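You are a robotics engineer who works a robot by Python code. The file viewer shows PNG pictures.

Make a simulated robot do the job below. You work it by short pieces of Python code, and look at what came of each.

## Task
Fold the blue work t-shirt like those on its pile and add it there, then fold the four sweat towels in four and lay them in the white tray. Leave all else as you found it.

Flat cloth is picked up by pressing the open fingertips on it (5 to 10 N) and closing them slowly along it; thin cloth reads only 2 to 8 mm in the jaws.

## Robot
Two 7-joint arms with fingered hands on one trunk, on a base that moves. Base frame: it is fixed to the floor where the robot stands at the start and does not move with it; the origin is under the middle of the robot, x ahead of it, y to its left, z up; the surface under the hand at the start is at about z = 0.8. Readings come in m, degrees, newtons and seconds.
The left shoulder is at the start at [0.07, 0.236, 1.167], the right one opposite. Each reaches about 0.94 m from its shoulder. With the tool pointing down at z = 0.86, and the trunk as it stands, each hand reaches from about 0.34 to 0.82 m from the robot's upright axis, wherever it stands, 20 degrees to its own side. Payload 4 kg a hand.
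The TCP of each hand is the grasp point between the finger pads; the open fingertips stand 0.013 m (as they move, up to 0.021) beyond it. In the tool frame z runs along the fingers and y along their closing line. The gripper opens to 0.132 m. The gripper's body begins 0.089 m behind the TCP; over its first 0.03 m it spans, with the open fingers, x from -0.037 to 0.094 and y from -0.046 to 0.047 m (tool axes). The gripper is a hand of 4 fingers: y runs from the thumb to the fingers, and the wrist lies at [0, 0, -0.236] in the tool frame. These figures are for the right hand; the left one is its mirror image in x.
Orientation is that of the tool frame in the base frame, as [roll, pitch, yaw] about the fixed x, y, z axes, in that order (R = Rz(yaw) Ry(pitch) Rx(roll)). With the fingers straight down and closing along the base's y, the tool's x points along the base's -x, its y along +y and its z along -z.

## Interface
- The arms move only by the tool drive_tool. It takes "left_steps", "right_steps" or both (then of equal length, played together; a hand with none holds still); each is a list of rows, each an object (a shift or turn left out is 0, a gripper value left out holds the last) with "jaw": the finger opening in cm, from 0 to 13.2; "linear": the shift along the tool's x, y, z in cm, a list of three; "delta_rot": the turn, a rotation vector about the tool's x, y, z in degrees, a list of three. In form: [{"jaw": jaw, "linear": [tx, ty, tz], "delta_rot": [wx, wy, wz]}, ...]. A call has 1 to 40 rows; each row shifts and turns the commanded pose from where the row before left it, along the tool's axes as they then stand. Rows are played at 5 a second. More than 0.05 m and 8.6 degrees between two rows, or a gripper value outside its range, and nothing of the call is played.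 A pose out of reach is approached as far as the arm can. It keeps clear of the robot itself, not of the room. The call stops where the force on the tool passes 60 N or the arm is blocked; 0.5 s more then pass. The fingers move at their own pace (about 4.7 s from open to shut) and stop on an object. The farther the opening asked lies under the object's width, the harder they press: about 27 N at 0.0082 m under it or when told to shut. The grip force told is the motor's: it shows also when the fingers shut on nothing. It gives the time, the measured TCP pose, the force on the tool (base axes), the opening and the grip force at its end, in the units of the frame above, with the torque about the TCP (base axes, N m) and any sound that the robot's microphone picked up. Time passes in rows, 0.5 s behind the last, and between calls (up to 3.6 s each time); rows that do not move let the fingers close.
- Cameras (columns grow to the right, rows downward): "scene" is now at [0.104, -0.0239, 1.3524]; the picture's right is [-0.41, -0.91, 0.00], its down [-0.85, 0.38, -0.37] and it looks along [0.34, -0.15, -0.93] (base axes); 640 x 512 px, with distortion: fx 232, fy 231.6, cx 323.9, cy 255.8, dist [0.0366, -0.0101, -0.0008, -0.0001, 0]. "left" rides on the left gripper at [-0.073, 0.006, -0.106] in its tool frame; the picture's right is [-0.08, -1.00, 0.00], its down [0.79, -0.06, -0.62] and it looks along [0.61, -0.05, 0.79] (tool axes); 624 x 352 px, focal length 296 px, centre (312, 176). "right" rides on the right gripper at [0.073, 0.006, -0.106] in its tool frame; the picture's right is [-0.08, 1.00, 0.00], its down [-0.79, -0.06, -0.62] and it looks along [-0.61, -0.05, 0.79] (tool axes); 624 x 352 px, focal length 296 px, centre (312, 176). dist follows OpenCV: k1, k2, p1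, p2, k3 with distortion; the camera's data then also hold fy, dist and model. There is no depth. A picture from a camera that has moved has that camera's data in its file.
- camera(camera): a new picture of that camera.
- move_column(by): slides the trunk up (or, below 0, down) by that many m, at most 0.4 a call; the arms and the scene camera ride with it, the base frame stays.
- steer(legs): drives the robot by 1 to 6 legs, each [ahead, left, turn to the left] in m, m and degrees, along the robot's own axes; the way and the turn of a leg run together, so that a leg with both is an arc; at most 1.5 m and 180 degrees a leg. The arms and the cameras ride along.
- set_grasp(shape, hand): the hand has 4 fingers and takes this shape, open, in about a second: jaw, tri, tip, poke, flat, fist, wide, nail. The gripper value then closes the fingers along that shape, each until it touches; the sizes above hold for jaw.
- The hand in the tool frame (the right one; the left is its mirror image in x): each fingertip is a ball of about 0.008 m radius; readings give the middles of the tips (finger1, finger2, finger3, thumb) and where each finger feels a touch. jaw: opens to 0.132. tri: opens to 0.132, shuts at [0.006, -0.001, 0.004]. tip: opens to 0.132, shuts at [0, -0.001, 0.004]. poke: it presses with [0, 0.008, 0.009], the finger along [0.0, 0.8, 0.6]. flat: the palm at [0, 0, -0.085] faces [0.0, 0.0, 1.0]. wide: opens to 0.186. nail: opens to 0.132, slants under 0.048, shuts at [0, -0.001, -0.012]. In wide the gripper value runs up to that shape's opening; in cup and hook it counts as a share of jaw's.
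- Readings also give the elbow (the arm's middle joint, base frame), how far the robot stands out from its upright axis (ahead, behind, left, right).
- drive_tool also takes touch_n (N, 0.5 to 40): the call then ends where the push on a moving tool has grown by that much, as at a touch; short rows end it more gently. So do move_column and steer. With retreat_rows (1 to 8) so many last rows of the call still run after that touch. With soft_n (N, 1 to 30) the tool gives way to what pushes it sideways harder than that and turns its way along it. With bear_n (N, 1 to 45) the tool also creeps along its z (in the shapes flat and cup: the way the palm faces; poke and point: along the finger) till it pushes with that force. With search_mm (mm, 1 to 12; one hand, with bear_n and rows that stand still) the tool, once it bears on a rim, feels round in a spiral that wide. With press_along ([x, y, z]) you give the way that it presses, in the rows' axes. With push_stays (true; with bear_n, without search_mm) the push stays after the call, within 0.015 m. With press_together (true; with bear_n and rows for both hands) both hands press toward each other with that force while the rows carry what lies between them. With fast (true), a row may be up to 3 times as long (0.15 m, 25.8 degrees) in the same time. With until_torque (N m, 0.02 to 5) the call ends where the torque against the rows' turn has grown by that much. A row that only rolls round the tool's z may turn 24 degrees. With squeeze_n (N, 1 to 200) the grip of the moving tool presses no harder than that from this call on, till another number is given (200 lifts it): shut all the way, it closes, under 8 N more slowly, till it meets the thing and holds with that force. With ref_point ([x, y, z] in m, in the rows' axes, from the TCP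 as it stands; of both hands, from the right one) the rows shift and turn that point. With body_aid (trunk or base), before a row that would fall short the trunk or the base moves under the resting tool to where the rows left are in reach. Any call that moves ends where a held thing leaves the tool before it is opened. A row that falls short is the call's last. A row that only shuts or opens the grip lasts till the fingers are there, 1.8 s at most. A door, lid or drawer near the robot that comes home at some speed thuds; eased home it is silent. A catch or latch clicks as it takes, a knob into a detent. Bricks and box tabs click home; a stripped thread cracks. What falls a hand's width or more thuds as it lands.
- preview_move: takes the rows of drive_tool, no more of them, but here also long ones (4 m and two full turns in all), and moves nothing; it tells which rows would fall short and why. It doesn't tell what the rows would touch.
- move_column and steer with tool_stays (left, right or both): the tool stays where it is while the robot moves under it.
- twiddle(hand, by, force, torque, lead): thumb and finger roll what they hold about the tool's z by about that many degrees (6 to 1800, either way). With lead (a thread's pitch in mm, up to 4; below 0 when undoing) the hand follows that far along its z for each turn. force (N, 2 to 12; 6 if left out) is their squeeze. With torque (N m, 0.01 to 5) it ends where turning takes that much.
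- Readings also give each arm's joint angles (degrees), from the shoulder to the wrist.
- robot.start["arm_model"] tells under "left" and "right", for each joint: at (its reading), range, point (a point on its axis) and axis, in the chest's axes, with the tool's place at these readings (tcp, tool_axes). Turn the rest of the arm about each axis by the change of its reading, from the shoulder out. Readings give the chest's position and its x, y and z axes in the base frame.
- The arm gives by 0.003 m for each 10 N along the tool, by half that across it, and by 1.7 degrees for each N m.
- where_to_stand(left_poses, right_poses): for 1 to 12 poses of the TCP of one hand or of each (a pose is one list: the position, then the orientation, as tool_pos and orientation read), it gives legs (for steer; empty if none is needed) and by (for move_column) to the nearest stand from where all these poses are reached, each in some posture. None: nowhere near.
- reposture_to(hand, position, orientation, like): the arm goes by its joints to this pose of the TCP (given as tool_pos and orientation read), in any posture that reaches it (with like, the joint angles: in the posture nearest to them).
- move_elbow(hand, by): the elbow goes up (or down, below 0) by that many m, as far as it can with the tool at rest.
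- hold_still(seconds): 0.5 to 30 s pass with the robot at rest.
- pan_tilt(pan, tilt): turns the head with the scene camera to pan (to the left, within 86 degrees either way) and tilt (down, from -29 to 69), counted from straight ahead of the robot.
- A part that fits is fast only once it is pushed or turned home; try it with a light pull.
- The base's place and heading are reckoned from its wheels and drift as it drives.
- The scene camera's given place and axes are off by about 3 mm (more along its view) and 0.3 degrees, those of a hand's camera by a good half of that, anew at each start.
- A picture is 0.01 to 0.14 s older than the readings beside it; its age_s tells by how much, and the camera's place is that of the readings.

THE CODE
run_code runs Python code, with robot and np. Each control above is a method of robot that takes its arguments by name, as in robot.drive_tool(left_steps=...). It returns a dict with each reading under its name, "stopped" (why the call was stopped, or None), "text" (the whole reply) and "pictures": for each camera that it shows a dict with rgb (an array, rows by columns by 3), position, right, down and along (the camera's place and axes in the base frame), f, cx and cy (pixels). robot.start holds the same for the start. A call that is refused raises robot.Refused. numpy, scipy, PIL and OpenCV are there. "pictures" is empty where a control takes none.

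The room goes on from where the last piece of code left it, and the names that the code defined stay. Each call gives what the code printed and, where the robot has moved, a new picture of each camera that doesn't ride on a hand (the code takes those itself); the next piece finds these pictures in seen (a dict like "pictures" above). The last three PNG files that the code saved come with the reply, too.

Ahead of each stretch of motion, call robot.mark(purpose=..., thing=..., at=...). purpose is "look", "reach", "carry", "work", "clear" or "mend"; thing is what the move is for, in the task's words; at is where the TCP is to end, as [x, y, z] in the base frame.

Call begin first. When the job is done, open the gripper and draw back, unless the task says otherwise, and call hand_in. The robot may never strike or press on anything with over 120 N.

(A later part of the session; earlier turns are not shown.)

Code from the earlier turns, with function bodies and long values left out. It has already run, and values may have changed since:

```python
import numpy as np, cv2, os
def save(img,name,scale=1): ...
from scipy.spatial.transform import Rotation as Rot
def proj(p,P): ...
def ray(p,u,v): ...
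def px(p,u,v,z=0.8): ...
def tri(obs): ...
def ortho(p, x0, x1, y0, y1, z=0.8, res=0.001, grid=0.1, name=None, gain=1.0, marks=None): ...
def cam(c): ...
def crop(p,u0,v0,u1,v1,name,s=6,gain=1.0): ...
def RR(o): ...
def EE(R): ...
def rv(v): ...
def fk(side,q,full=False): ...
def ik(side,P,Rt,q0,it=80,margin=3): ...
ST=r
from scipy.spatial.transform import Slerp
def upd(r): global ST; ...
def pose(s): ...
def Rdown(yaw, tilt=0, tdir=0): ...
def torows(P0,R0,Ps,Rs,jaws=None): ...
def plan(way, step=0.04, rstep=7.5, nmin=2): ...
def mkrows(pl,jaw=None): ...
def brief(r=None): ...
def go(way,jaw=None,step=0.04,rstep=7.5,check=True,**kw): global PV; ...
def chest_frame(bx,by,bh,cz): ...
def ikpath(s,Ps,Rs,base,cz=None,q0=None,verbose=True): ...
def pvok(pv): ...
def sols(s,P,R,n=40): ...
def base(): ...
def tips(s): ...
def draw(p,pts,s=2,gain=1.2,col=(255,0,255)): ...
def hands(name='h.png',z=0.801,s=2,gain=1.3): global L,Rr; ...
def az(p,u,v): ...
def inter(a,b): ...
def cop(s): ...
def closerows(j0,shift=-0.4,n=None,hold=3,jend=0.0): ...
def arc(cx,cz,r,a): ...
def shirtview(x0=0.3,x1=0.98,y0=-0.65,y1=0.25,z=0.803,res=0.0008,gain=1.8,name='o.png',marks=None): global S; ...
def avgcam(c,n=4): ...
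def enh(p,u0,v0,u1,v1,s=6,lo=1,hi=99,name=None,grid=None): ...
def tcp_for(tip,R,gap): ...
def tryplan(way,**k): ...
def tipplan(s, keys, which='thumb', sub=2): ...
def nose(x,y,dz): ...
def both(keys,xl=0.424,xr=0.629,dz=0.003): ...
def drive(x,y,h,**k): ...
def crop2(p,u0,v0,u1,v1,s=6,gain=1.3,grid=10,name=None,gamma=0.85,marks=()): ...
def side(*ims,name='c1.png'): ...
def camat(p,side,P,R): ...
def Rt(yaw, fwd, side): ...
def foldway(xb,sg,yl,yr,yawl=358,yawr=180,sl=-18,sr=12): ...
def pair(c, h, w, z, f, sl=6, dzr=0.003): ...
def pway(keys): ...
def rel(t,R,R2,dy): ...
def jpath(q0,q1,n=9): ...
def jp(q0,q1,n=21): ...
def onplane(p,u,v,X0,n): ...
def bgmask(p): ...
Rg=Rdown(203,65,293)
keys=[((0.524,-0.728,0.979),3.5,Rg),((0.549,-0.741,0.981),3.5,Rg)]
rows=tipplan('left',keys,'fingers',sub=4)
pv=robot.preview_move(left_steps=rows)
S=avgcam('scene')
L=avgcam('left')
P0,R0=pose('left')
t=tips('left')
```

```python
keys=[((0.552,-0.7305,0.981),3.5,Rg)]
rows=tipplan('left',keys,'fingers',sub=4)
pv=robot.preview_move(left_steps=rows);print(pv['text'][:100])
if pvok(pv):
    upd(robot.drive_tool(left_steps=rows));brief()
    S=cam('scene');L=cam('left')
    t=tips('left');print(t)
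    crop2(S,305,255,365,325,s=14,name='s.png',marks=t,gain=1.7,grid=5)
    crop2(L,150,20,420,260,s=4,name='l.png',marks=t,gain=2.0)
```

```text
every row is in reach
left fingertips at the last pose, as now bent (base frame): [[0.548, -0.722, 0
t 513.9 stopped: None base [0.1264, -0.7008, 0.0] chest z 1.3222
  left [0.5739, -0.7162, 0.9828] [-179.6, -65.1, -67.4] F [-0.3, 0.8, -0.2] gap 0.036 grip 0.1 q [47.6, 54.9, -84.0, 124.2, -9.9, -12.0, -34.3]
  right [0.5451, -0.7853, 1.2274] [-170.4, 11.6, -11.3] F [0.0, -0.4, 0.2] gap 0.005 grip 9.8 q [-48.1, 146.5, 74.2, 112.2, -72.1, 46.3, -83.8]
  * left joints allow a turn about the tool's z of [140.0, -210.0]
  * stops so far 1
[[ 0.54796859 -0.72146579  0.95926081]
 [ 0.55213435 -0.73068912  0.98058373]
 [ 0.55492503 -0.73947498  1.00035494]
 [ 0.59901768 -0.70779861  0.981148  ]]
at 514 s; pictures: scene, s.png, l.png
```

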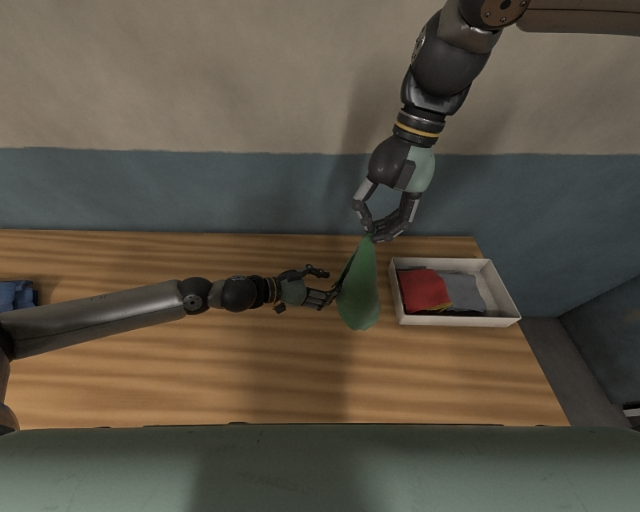

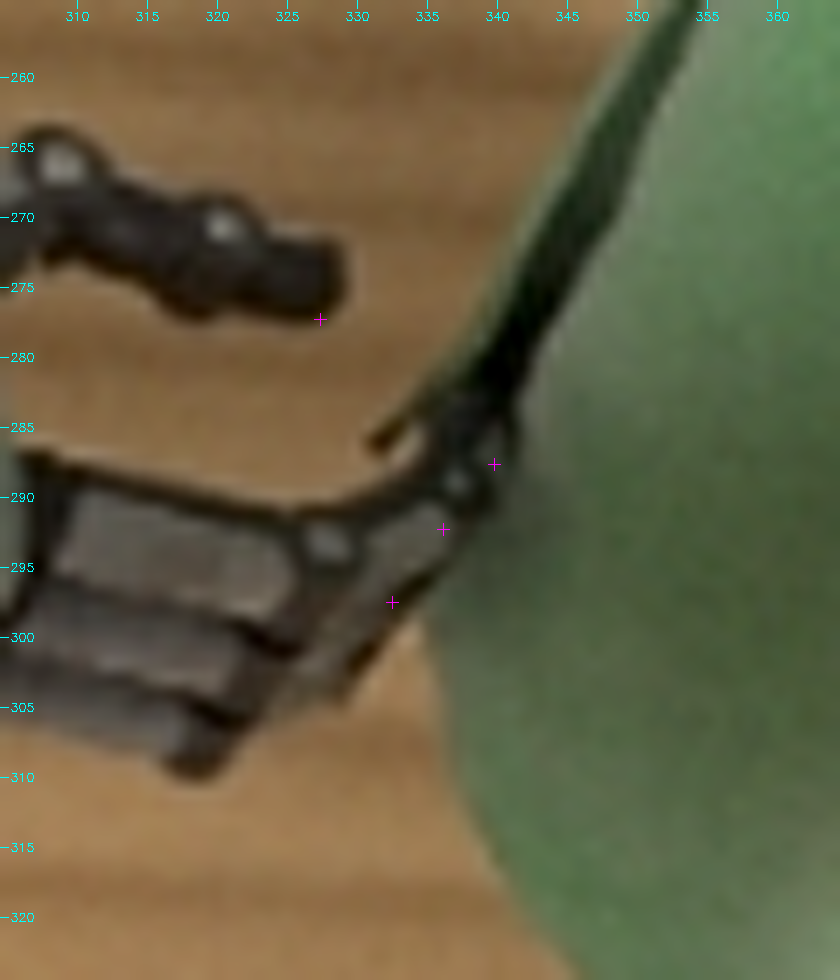

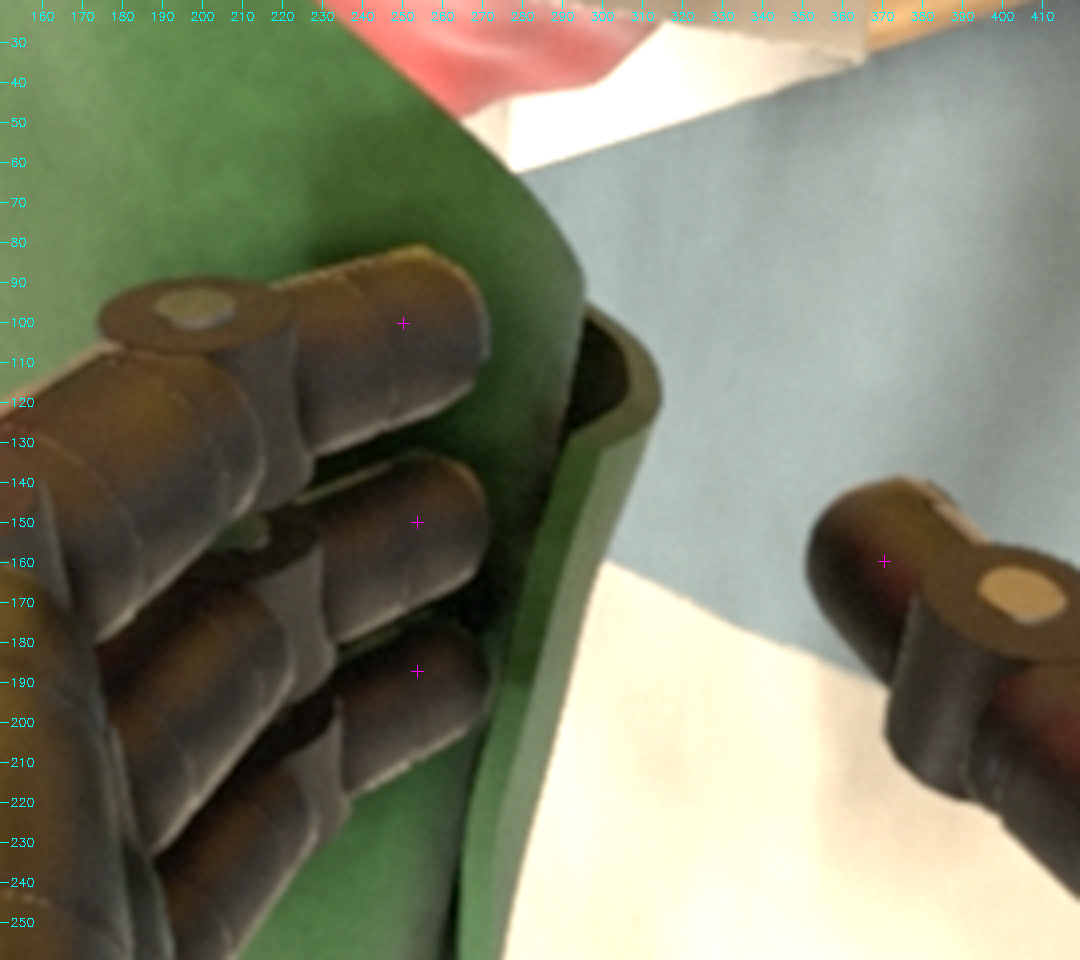

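```python
keys=[((0.551,-0.7255,0.957),3.5,Rg)]
rows=tipplan('left',keys,'fingers',sub=5)
pv=robot.preview_move(left_steps=rows);print(pv['text'][:100])
if pvok(pv):
    upd(robot.drive_tool(left_steps=rows));brief()
    S=cam('scene');L=cam('left')
    t=tips('left');print(t)
    crop2(S,305,255,365,325,s=14,name='s.png',marks=t,gain=1.7,grid=5)
    crop2(L,150,20,420,260,s=4,name='l.png',marks=t,gain=2.0)
```

```text
every row is in reach
left fingertips at the last pose, as now bent (base frame): [[0.546, -0.717, 0
t 515.7 stopped: None base [0.1264, -0.7008, 0.0] chest z 1.3222
  left [0.5727, -0.7117, 0.9591] [179.1, -64.9, -66.2] F [-0.1, 1.0, 0.0] gap 0.036 grip 0.1 q [45.4, 54.5, -84.8, 121.5, -8.1, -10.0, -36.7]
  right [0.5451, -0.7853, 1.2274] [-170.4, 11.6, -11.3] F [-0.2, -0.5, 0.2] gap 0.005 grip 10.0 q [-48.1, 146.5, 74.2, 112.2, -72.1, 46.3, -83.8]
  * left joints allow a turn about the tool's z of [140.0, -220.0]
  * stops so far 1
[[ 0.54653213 -0.71698902  0.93582922]
 [ 0.55091845 -0.72619859  0.95711382]
 [ 0.55391378 -0.73497211  0.97686055]
 [ 0.59779632 -0.70329008  0.95718742]]
at 516 s; pictures: scene, s.png, l.png
```

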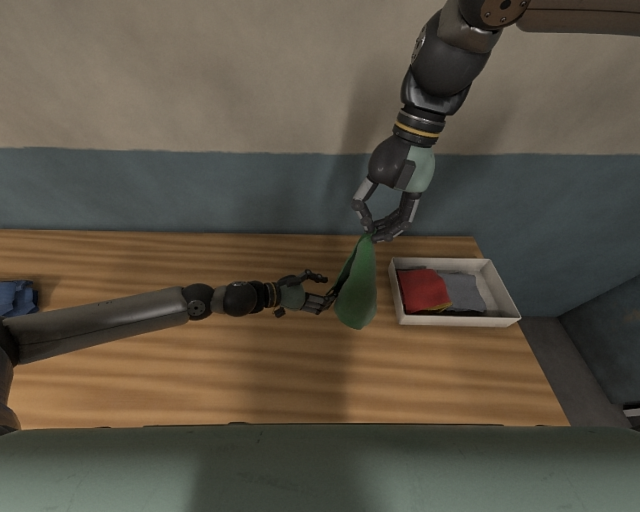

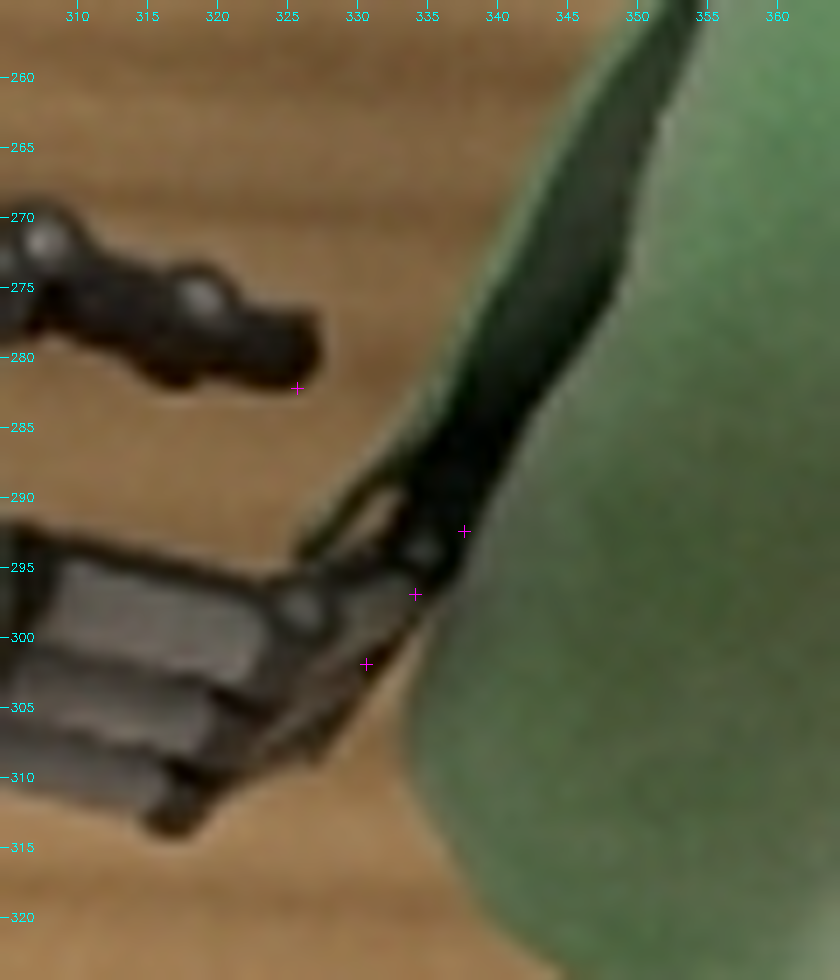

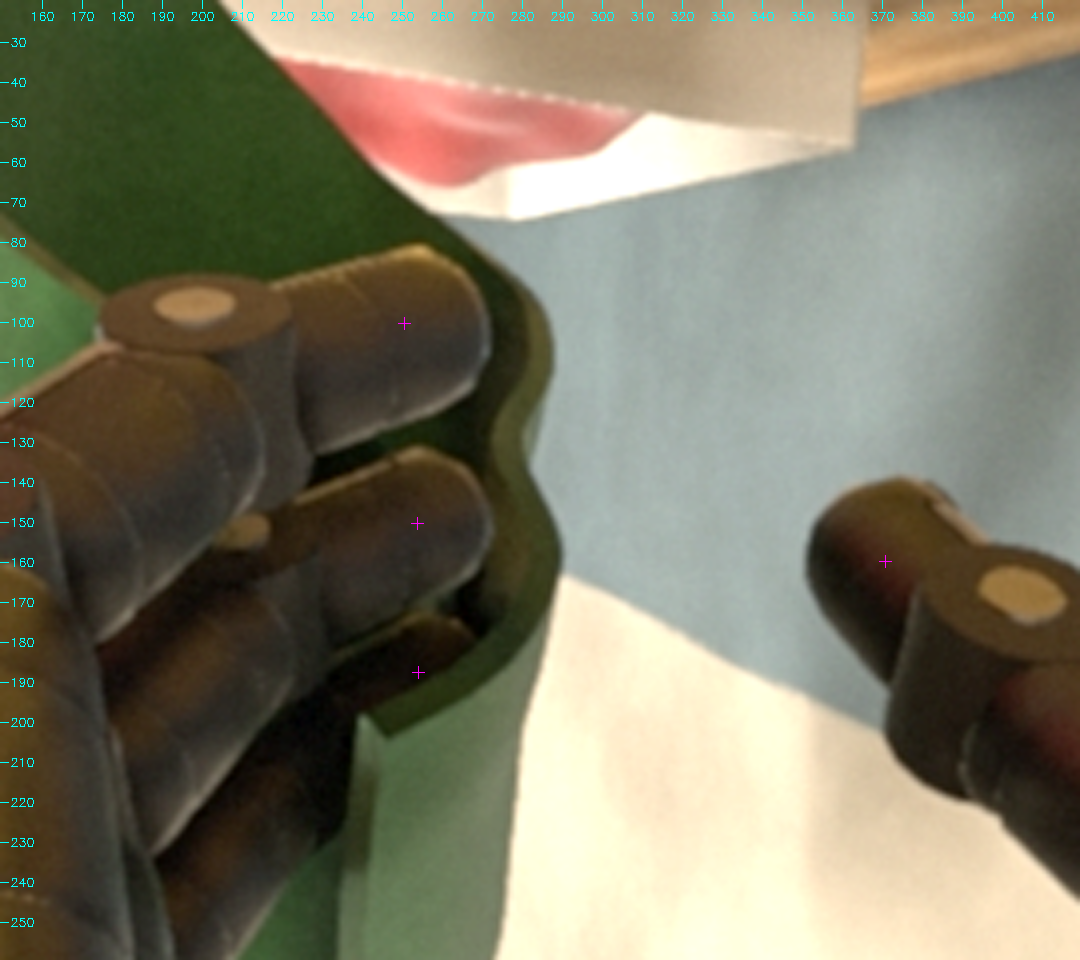

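```python
keys=[((0.5535,-0.7325,0.966),3.3,Rg),((0.556,-0.738,0.980),3.0,Rg)]
rows=tipplan('left',keys,'fingers',sub=3)
pv=robot.preview_move(left_steps=rows);print(pv['text'][:100])
if pvok(pv):
    upd(robot.drive_tool(left_steps=rows));brief()
    S=cam('scene');L=cam('left')
    t=tips('left');print(t)
    crop2(S,305,255,365,325,s=14,name='s.png',marks=t,gain=1.7,grid=5)
    crop2(L,150,20,420,260,s=4,name='l.png',marks=t,gain=2.0)
```

```text
every row is in reach
left fingertips at the last pose, as now bent (base frame): [[0.549, -0.73, 0.
t 518.5 stopped: None base [0.1265, -0.7008, 0.0] chest z 1.3223
  left [0.575, -0.7246, 0.9822] [-179.9, -65.0, -67.1] F [0.0, 1.2, -0.2] gap 0.0288 grip 0.0 q [48.7, 53.5, -85.2, 123.7, -9.5, -13.0, -33.9]
  right [0.5452, -0.7854, 1.2273] [-170.4, 11.6, -11.3] F [-0.1, -0.7, 0.4] gap 0.005 grip 10.3 q [-48.1, 146.6, 74.2, 112.2, -72.1, 46.3, -83.8]
  * left joints allow a turn about the tool's z of [140.0, -210.0]
  * stops so far 1
[[ 0.55139804 -0.72858371  0.95939369]
 [ 0.55624296 -0.73876068  0.97952069]
 [ 0.5593123  -0.74757098  1.00066727]
 [ 0.59929431 -0.71861757  0.98058222]]
at 519 s; pictures: scene, s.png, l.png
```

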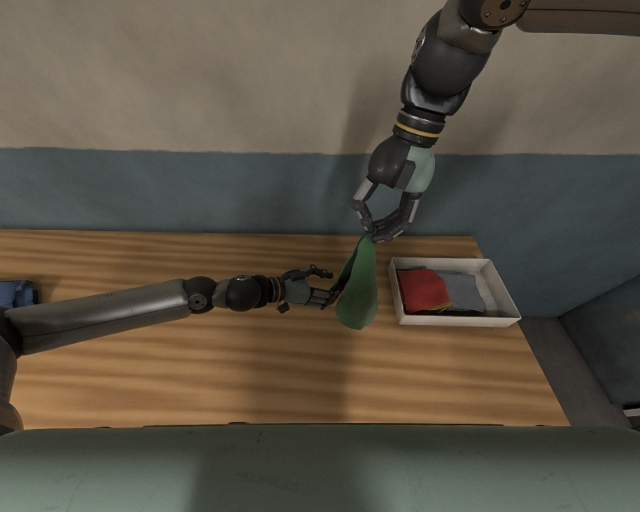

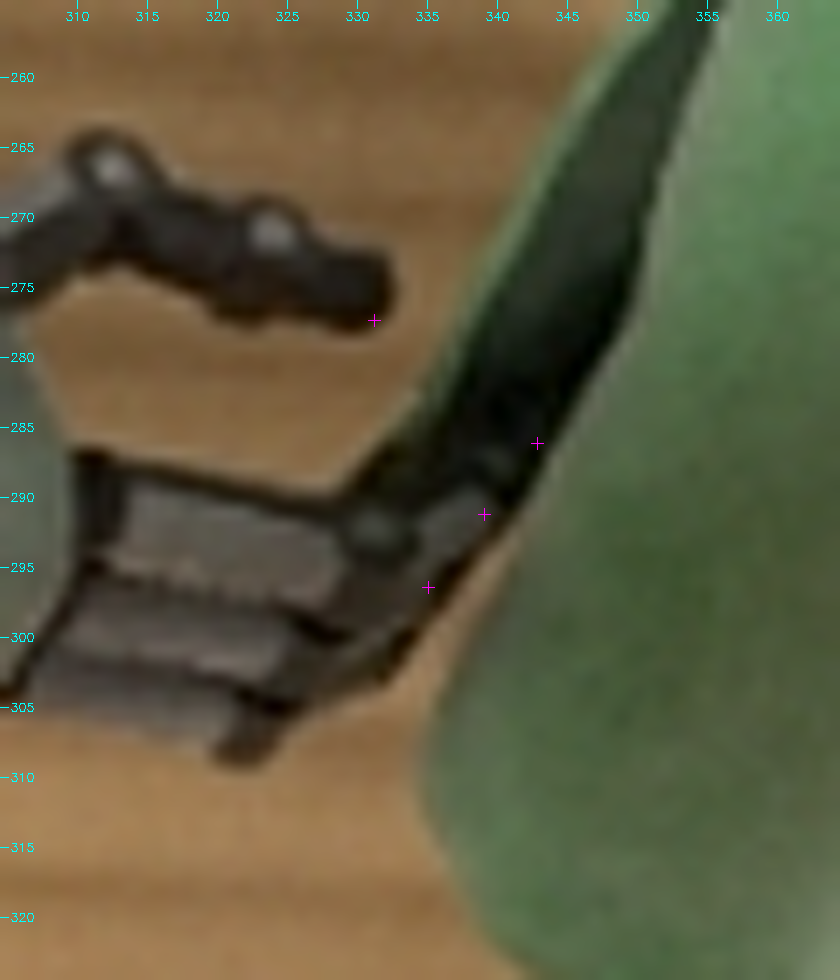

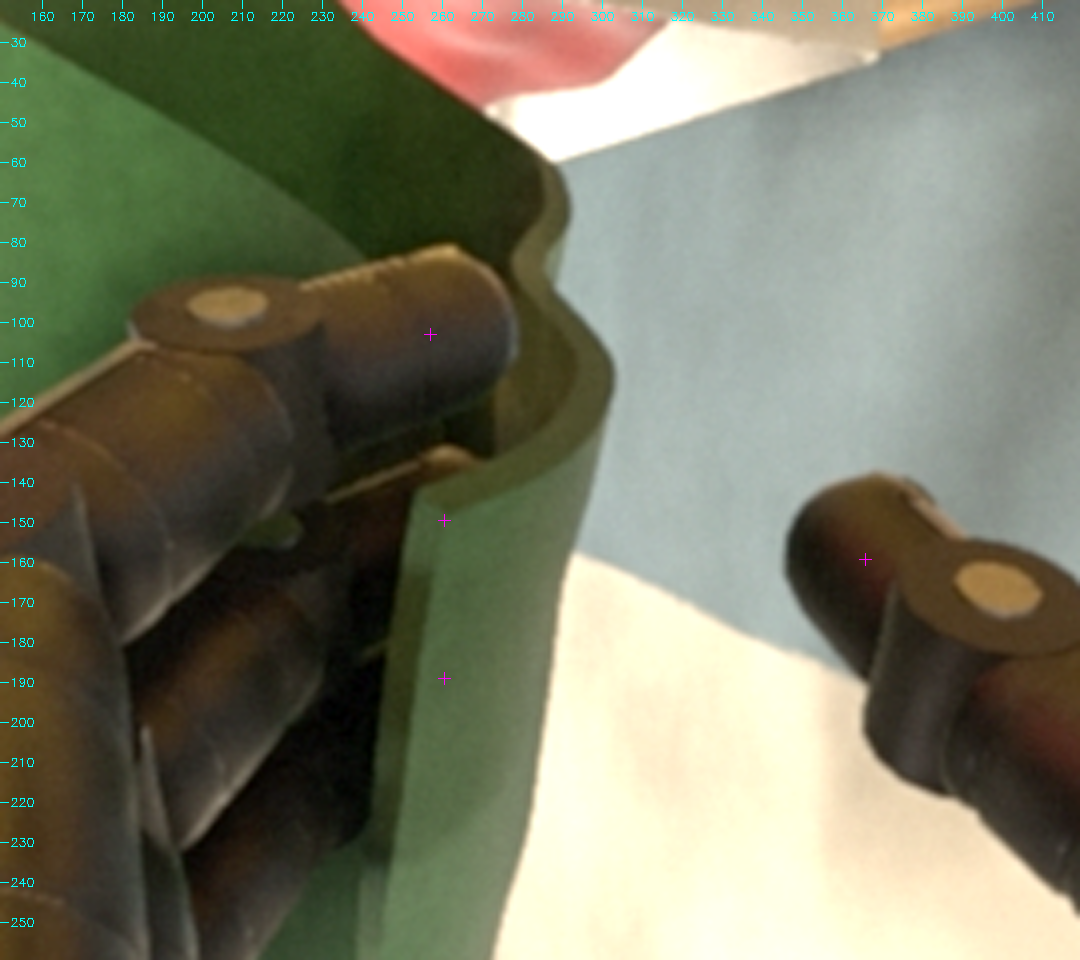

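```python
rows=[{'jaw':2.7,'linear':[0.2,-0.1,0.4]},{'jaw':2.4,'linear':[0.2,-0.1,0.4]}]+closerows(2.4,shift=0.3,hold=4)
upd(robot.drive_tool(left_steps=rows,squeeze_n=10));brief()
S=cam('scene');L=cam('left')
t=tips('left');print(t)
crop2(S,305,255,365,325,s=14,name='s.png',marks=t,gain=1.7,grid=5)
crop2(L,150,20,420,260,s=4,name='l.png',marks=t,gain=2.0)
```

```text
t 521.3 stopped: None base [0.1264, -0.7008, 0.0] chest z 1.3223
  left [0.574, -0.7349, 0.9826] [-179.9, -65.0, -67.1] F [-0.2, 1.0, 0.4] gap 0.0 grip 10.3 q [48.6, 51.9, -85.1, 123.5, -9.7, -14.4, -33.8]
  right [0.5451, -0.7853, 1.2273] [-170.4, 11.6, -11.3] F [0.0, -0.5, -0.1] gap 0.005 grip 10.8 q [-48.1, 146.5, 74.2, 112.2, -72.1, 46.3, -83.7]
  * left_mean force [-0.12, 0.95, 0.18]
  * right_mean force [0.01, -0.58, 0.08]
  * left joints allow a turn about the tool's z of [140.0, -210.0]
  * stops so far 1
[[ 0.57282675 -0.72799593  0.9601802 ]
 [ 0.56881768 -0.74393115  0.97999197]
 [ 0.57832316 -0.74768717  1.00247281]
 [ 0.5836247  -0.73530588  0.98034822]]
at 521 s; pictures: scene, s.png, l.png
```

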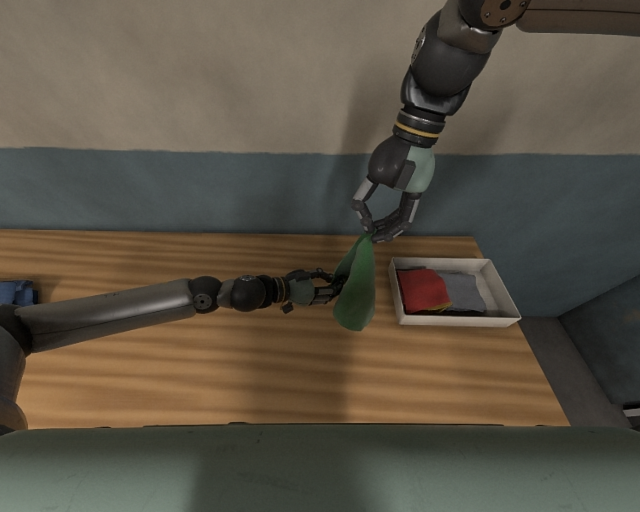

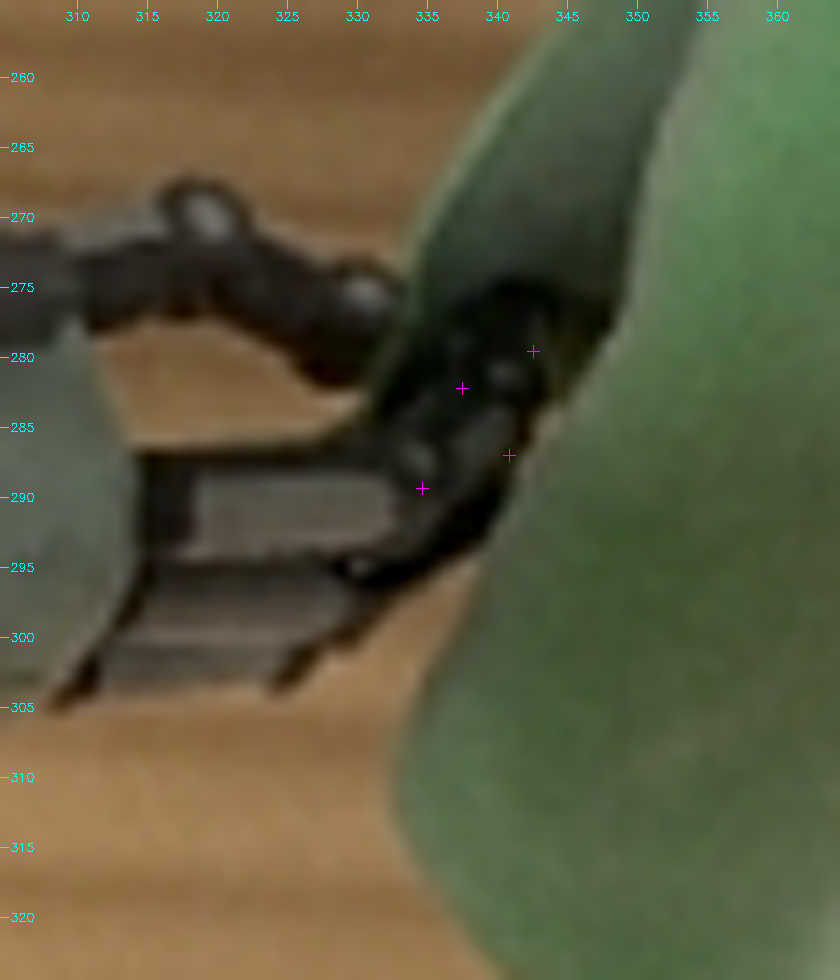

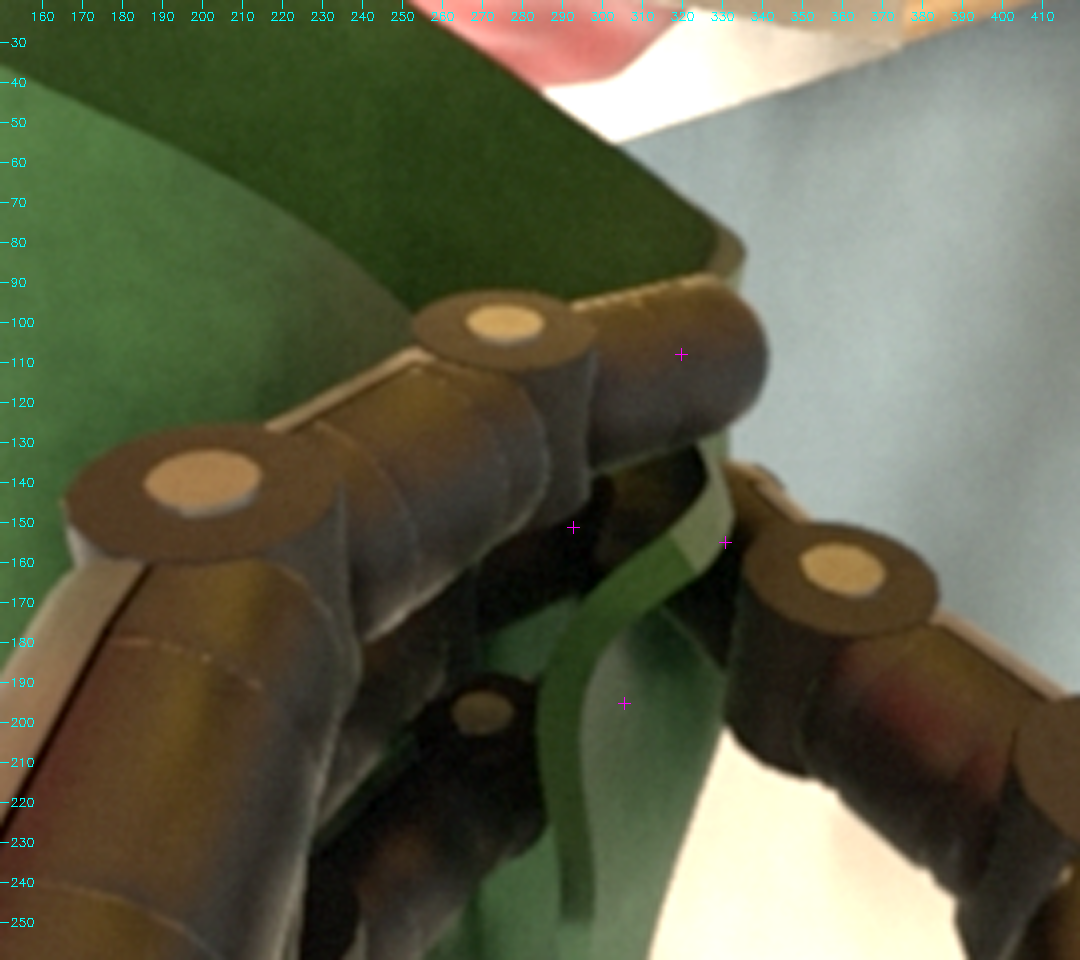

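```python
wl=[((0.572,-0.675,1.04),Rdown(195,48,285)),((0.568,-0.62,1.13),Rdown(186,28,276)),((0.565,-0.615,1.22),Rdown(180,12,270))]
for endz,R_ in ((1.20,Rdown(250,20,115)),(1.12,Rdown(240,35,100)),(1.06,Rdown(230,45,95))):
    wr=[((0.548,-0.80,1.22),None),((0.555,-0.81,(1.22+endz)/2),None),((0.56,-0.785,endz),R_)]
    tryplan({'left':wl,'right':wr})
print(ST['right_elbow'] if 'right_elbow' in ST else [k for k in ST if 'elbow' in k])
```

```text
9 every row is in reach
11 every row is in reach
12 every row is in reach
[0.426, -1.1, 1.5198]
at 523 s; pictures: scene
```

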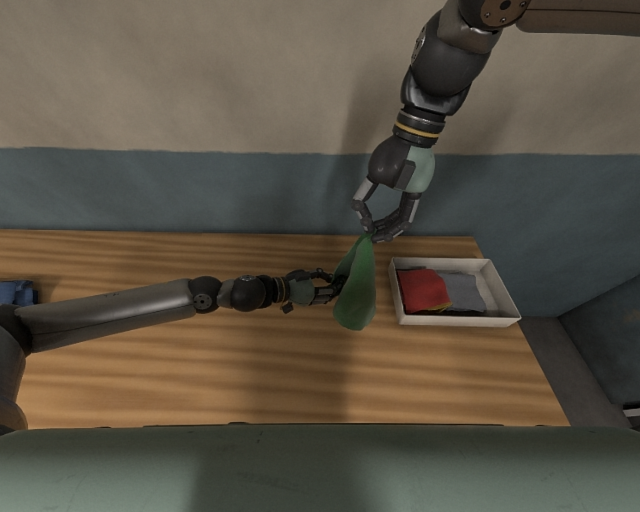

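```python
wl=[((0.572,-0.672,1.04),Rdown(195,48,285)),((0.568,-0.612,1.14),Rdown(186,28,276)),((0.565,-0.605,1.21),Rdown(181,14,271)),((0.565,-0.62,1.235),Rdown(180,10,270))]
wr=[((0.547,-0.795,1.222),Rdown(256,16,128)),((0.551,-0.808,1.20),Rdown(250,22,118)),((0.557,-0.805,1.15),Rdown(240,33,105)),((0.562,-0.772,1.075),Rdown(228,45,95))]
pl=plan({'left':wl,'right':wr},step=0.025)
print(np.round(np.linalg.norm(pl['left'][0]-pl['right'][0],axis=1),3))
robot.mark(purpose='work',thing='green towel',at=[0.565,-0.62,1.235])
go({'left':wl,'right':wr},step=0.025,rstep=6);brief()
S=cam('scene');save(draw(S,[],2,1.3)[300:850,300:1100],'s.png');hands(z=None,gain=1.4)
```

```text
[0.247 0.238 0.229 0.222 0.216 0.212 0.211 0.209 0.206 0.201 0.201 0.209
 0.214 0.217 0.22  0.221]
t 526.6 stopped: None base [0.1264, -0.7008, 0.0] chest z 1.3227
  left [0.5647, -0.6209, 1.2334] [179.8, -9.8, -90.2] F [-0.2, -0.7, -3.1] gap 0.0 grip 9.9 q [128.9, 32.3, -98.3, 113.4, -77.4, 36.5, -4.3]
  right [0.5617, -0.7723, 1.0759] [-145.4, 31.1, -31.9] F [0.2, 2.2, 4.0] gap 0.0052 grip 10.1 q [-59.4, 127.8, 45.3, 123.0, -21.5, 24.6, -62.1]
  * left joints allow a turn about the tool's z of [170.0, -170.0]
  * right joints allow a turn about the tool's z of [230.0, -110.0]
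  * stops so far 1
at 527 s; pictures: scene, s.png, h.png
```

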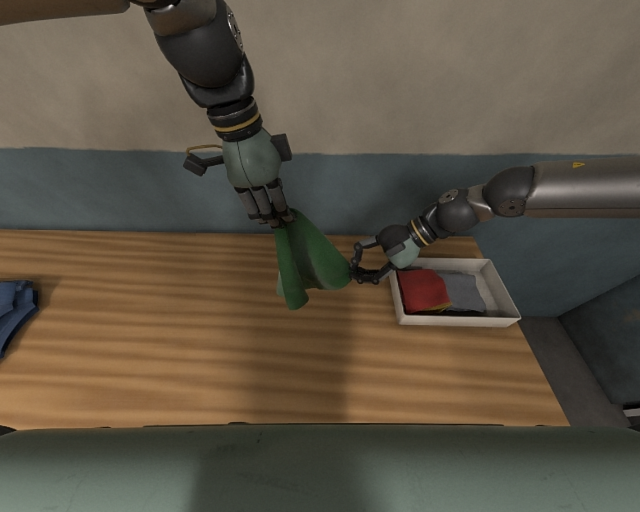

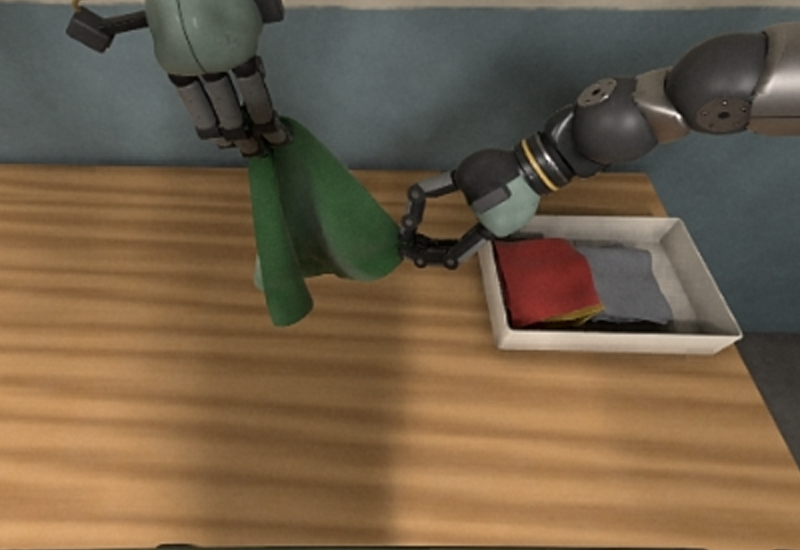

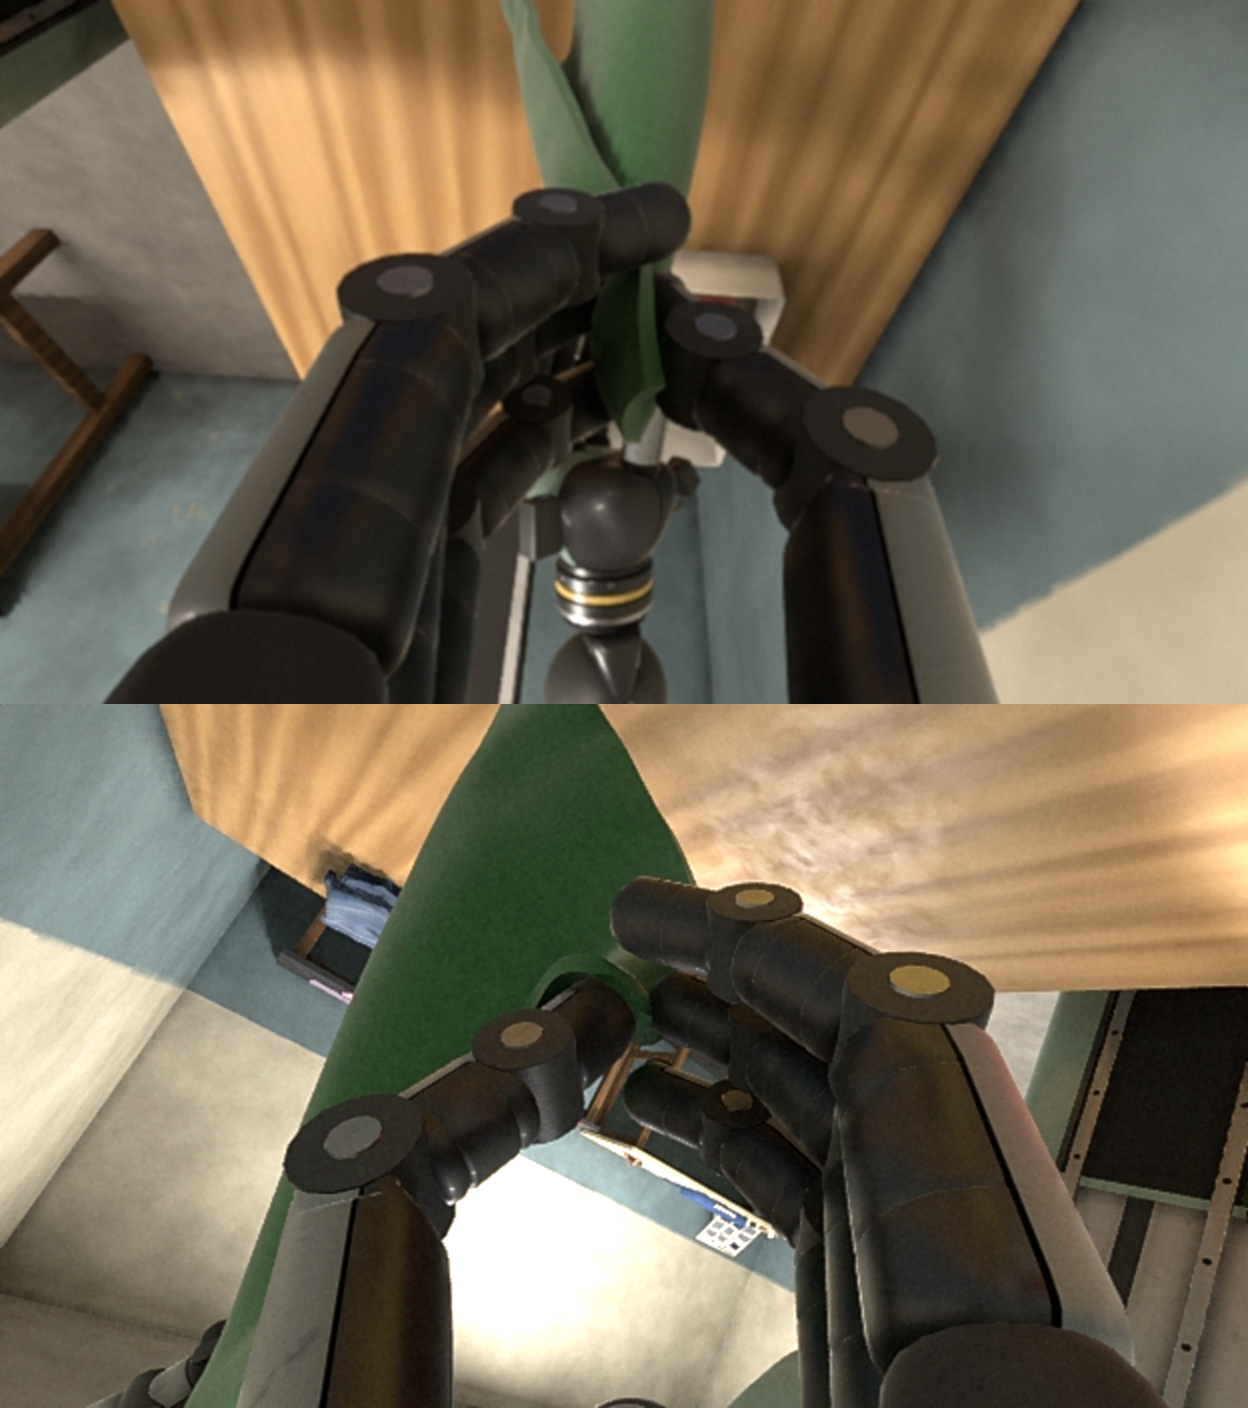

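```python
c,Rb=chest_frame(*base(),ST['chest position'][2])
Rrel=Rdown(215,52,92)
Ps=[(0.562,-0.755,1.06),(0.562,-0.74,1.045),(0.562,-0.79,1.055),(0.562,-0.86,1.07)]
q0,w=ikpath('right',Ps,[Rdown(224,47,94),Rdown(220,50,93),Rrel,Rrel],base())
Pg=(0.56,-0.84,1.03);Rgr=Rdown(180,60,90)
for like in ([57,68,-84,120,-29,21,-43],[110,50,-120,120,-20,20,-50],[125,37,-107,116,-69,31,-6]):
    q1,w=ikpath('right',[Pg],[Rgr],base(),q0=np.array(like,float))
    jpath(np.array(q0),np.array(q1))
print(robot.start['arm_model']['right'])
```

```text
right [ 0.562 -0.755  1.06 ] [-63. 130.  45. 123. -17.  21. -58.] 0.0002
right [ 0.562 -0.74   1.045] [-63. 134.  38. 123.  -6.  19. -54.] 0.0
right [ 0.562 -0.79   1.055] [-59. 126.  33. 123.  -8.  25. -55.] 0.0001
right [ 0.562 -0.86   1.07 ] [-49. 116.  26. 121. -16.  34. -61.] 0.0
right [ 0.56 -0.84  1.03] [ 63.  73. -81. 117. -36.  30. -42.] 0.0001
[ 0.562 -0.86   1.07 ] [-0.03  0.79 -0.62]
[ 0.575 -0.918  1.072] [ 0.09  0.76 -0.64]
[ 0.579 -0.957  1.07 ] [ 0.18  0.75 -0.63]
[ 0.578 -0.974  1.064] [ 0.24  0.76 -0.6 ]
[ 0.576 -0.97   1.055] [ 0.26  0.79 -0.56]
[ 0.575 -0.947  1.046] [ 0.24  0.82 -0.51]
[ 0.573 -0.912  1.039] [ 0.18  0.86 -0.48]
[ 0.568 -0.874  1.035] [ 0.1   0.88 -0.47]
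[ 0.56 -0.84  1.03] [-0.    0.87 -0.5 ]
right [ 0.56 -0.84  1.03] [ 100.   71. -127.  118.  -18.   32.  -36.] 0.0002
[ 0.562 -0.86   1.07 ] [-0.03  0.79 -0.62]
[ 0.577 -0.928  1.074] [ 0.12  0.77 -0.63]
[ 0.58  -0.968  1.074] [ 0.23  0.77 -0.59]
[ 0.579 -0.976  1.068] [ 0.3   0.8  -0.52]
[ 0.578 -0.956  1.06 ] [ 0.3   0.84 -0.45]
[ 0.577 -0.917  1.053] [ 0.26  0.88 -0.39]
[ 0.573 -0.874  1.048] [ 0.18  0.91 -0.37]
[ 0.566 -0.844  1.041] [ 0.08  0.91 -0.41]
[ 0.56 -0.84  1.03] [ 0.    0.87 -0.5 ]
right [ 0.56 -0.84  1.03] [  92.   72. -117.  118.  -23.   32.  -37.] 0.0
[ 0.562 -0.86   1.07 ] [-0.03  0.79 -0.62]
[ 0.576 -0.925  1.074] [ 0.11  0.77 -0.63]
[ 0.579 -0.966  1.073] [ 0.22  0.76 -0.61]
[ 0.578 -0.978  1.067] [ 0.28  0.79 -0.55]
[ 0.577 -0.963  1.058] [ 0.29  0.82 -0.48]
[ 0.577 -0.929  1.051] [ 0.26  0.87 -0.43]
[ 0.573 -0.888  1.045] [ 0.18  0.9  -0.4 ]
[ 0.567 -0.854  1.039] [ 0.09  0.9  -0.42]
[ 0.56 -0.84  1.03] [-0.    0.87 -0.5 ]
{'at': [-21.98, 131.04, 20.47, 116.62, -64.7, 29.36, 48.98], 'range': [[-66.0, 170.0], [-23.0, 147.0], [-147.0, 147.0], [2.0, 144.0], [-84.0, 84.0], [-115.0, 115.0], [-172.0, 172.0]], 'point': [[0.068, -0.1614, -0.0002], [0.068, -0.2346, -0.0002], [0.0935, -0.3132, 0.0634], [0.1834, -0.4893, 0.2084], [0.4155, -0.3551, 0.1213], [0.4452, -0.3805, 0.0532], [0.4457, -0.3807, -0.0018]], 'axis': [[0.0, -1.0, 0.0007], [-0.9279, 0.0003, 0.3727], [0.2447, -0.7538, 0.6099], [-0.0611, 0.6157, 0.7856], [0.6524, -0.571, 0.4983], [0.6569, 0.754, 0.004], [0.0096, -0.003, -0.9999]], 'slides': [False, False, False, False, False, False, False], 'tcp': [0.4475, -0.3813, -0.1831], 'tool_axes': [[-1.0, 0.0006, -0.0096], [0.0007, 1.0, -0.003], [0.0096, -0.003, -0.9999]]}
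at 527 s; pictures: none, as the robot has not moved
```

```python
def foldkeys(yc,w=0.217):
    ks=[(0.565,1.12,0),(0.575,1.09,0),(0.63,1.062,-4),(0.70,1.015,-6),(0.775,0.95,0),(0.76,0.912,26),(0.71,0.88,32),(0.66,0.854,38),(0.61,0.834,44)]
    return [pair((x,yc),0,w,z,f) for x,z,f in ks]
for yc in (-0.75,-0.80):
    K=foldkeys(yc)
    Ps=[k[1][0] for k in K];Rs=[k[1][1] for k in K]
    rows=torows(*pose('right'),Ps,Rs,None)
    pv=robot.preview_move(right_steps=rows);print(yc,pv['text'][:900])
    ikpath('right',Ps,Rs,base())
Rr=avgcam('right');crop2(Rr,220,60,420,220,s=5,name='r.png',gain=2.2)
S=avgcam('scene');crop2(S,260,200,400,320,s=7,name='s.png',gain=1.7)
```

```text
-0.75 right hand would fall short: row 4, 5, 6, 7, 8, 9 (row 4: joint 1, 2 at its end (1 is at the shoulder); short by 0.065 m and 2.0 degrees; another posture of the arm reaches the last pose; with body_aid the robot looks for a place from which the rows are in reach)
right fingertips at the last pose, as now bent (base frame): [[0.608, -0.882, 0.829], [0.605, -0.859, 0.824], [0.607, -0.836, 0.833], [0.616, -0.86, 0.842]]
right [ 0.565 -0.858  1.123] [-42. 144.  51. 125. -56.  27.  -5.] 0.0002
right [ 0.575 -0.858  1.093] [-48. 144.  52. 123. -56.  23.  -6.] 0.0
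right [ 0.63  -0.858  1.065] [-63. 144.  62. 108. -67.  23. -19.] 0.007
right [ 0.7   -0.858  1.018] [-63. 144.  52. 101. -55.  24. -25.] 0.0543
right [ 0.775 -0.858  0.953] [-63. 144.  42.  99. -39.  16. -26.] 0.1012
right [ 0.76  -0.858  0.915] [-63. 144.  32. 111. -23. -13. -26.] 0.0759
right [ 0.71  -0.858  0.883] [-63. 144.  26. 119. -16. -24. -27.] 0.0802
right [ 0.66  -0.858  0.857] [-63. 144.  20. 126. -10. -35. -30.] 0.0942
right [ 0.61  -0.858  0.837] [-63. 144.  16. 132.  -4. -44. -34.] 0.1163
-0.8 right hand would fall short: row 4, 5, 6, 7, 8, 9 (row 4: joint 1, 2 at its end (1 is at the shoulder); short by 0.027 m and 1.0 degrees; another posture of the arm reaches the last pose; with body_aid the robot looks for a place from which the rows are in reach)
right fingertips at the last pose, as now bent (base frame): [[0.608, -0.932, 0.829], [0.605, -0.909, 0.825], [0.607, -0.886, 0.834], [0.616, -0.91, 0.842]]
right [ 0.565 -0.909  1.123] [-38. 138.  45. 126. -58.  27. -13.] 0.0
right [ 0.575 -0.909  1.093] [-43. 139.  44. 124. -56.  24. -13.] 0.0
right [ 0.63  -0.909  1.065] [-53. 144.  47. 108. -58.  28. -22.] 0.0
right [ 0.7   -0.909  1.018] [-63. 144.  49.  96. -58.  26. -31.] 0.0322
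right [ 0.775 -0.909  0.953] [-63. 144.  39.  95. -40.  19. -30.] 0.0802
right [ 0.76  -0.909  0.915] [-63. 144.  29. 108. -21. -11. -28.] 0.0506
right [ 0.71  -0.909  0.883] [-63. 144.  21. 116. -12. -24. -29.] 0.0552
right [ 0.66  -0.909  0.857] [-63. 144.  14. 124.  -3. -35. -34.] 0.0709
right [ 0.61  -0.909  0.837] [-63. 144.  10. 130.   1. -43. -37.] 0.096
at 532 s; pictures: scene, r.png, s.png
```

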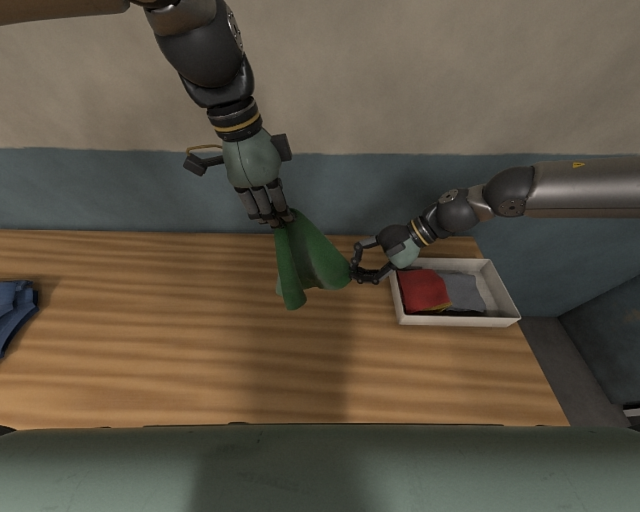

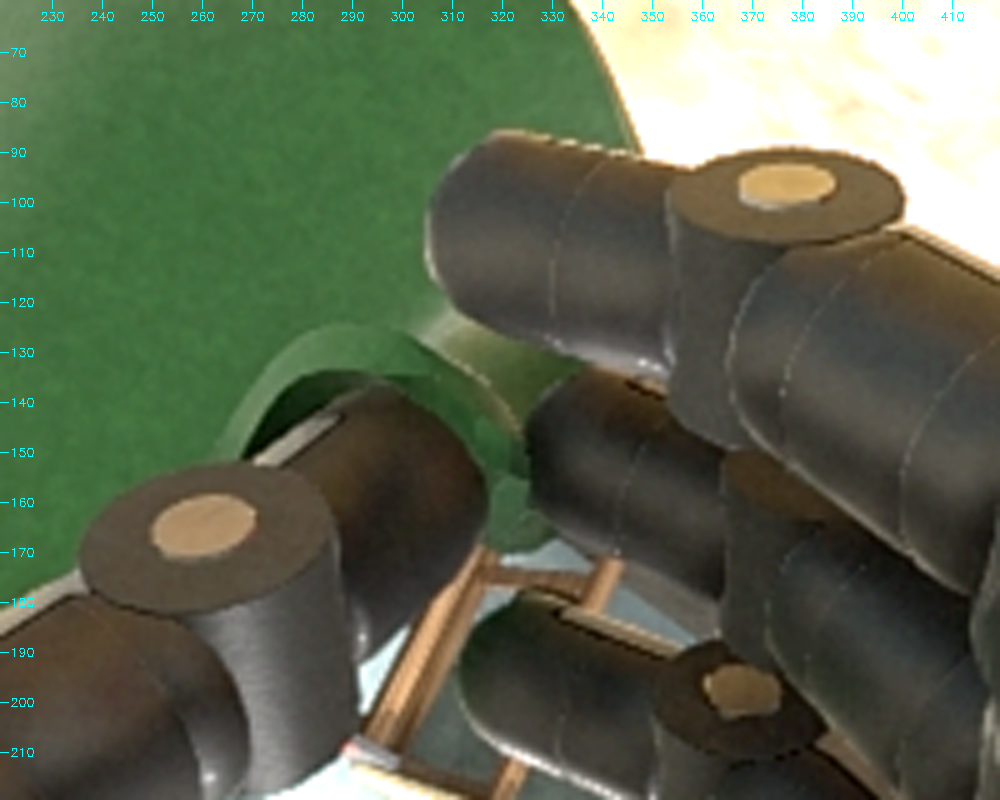

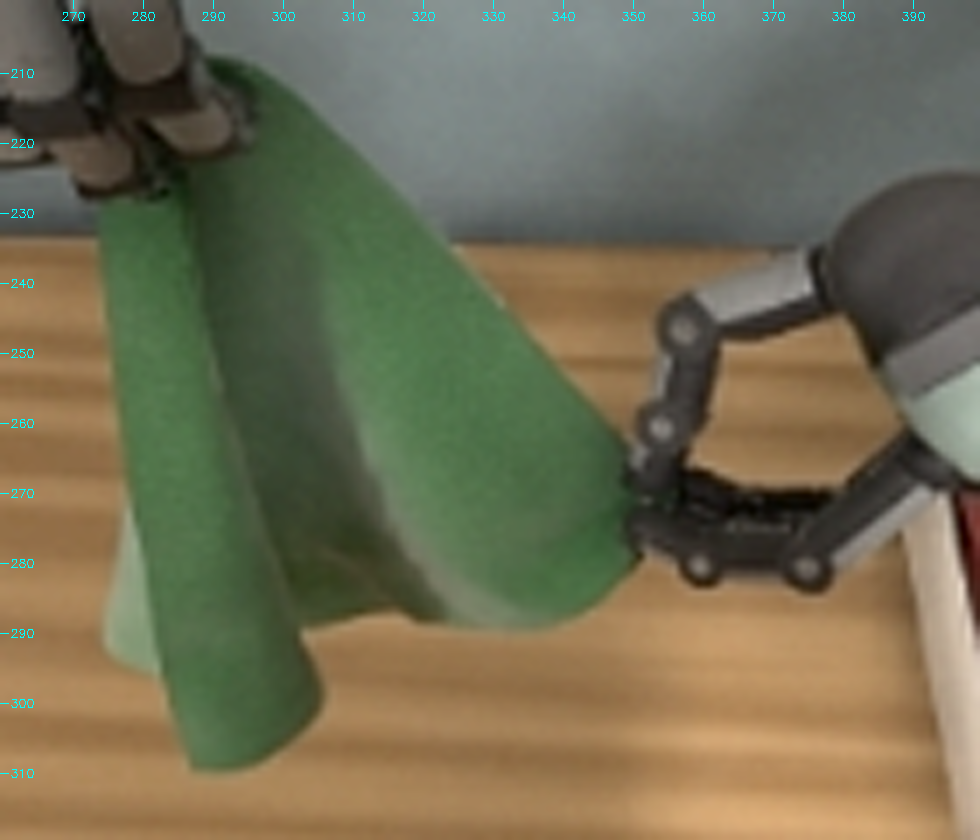

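```python
robot.mark(purpose='clear',thing='green towel corner',at=[0.562,-0.86,1.06])
Ps=[(0.562,-0.764,1.071),(0.562,-0.753,1.063),(0.562,-0.745,1.056),(0.562,-0.748,1.055),(0.562,-0.76,1.055),(0.562,-0.785,1.057),(0.562,-0.82,1.06),(0.562,-0.85,1.062),(0.562,-0.865,1.063)]
Rs=Slerp([0,1],Rot.from_matrix(np.array([pose('right')[1],Rdown(213,53,92)])))(np.linspace(0,1,10)[1:]).as_matrix()
J=[0,0,1.0,1.8,2.5,3.1,3.6,4.0,4.2]
rows=torows(*pose('right'),[np.array(p) for p in Ps],Rs,J)
pv=robot.preview_move(right_steps=rows);print(pv['text'][:80])
if pvok(pv):
    upd(robot.drive_tool(right_steps=rows));brief()
    S=cam('scene');crop2(S,240,190,420,340,s=6,name='s.png',gain=1.6)
```

```text
every row is in reach
right fingertips at the last pose, as now bent (base frame
t 535.2 stopped: None base [0.1265, -0.7008, 0.0] chest z 1.3234
  left [0.5647, -0.6208, 1.2345] [179.9, -10.0, -90.2] F [-0.2, 0.7, -0.5] gap 0.0 grip 9.9 q [128.9, 32.5, -98.2, 113.5, -77.3, 36.4, -4.3]
  right [0.5617, -0.8654, 1.0626] [-146.3, 43.2, -43.1] F [0.2, 0.8, 1.1] gap 0.0418 grip 0.1 q [-48.2, 118.5, 22.3, 119.0, -11.7, 36.7, -59.9]
  * right joints allow a turn about the tool's z of [230.0, -120.0]
  * stops so far 1
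at 535 s; pictures: scene, s.png
```

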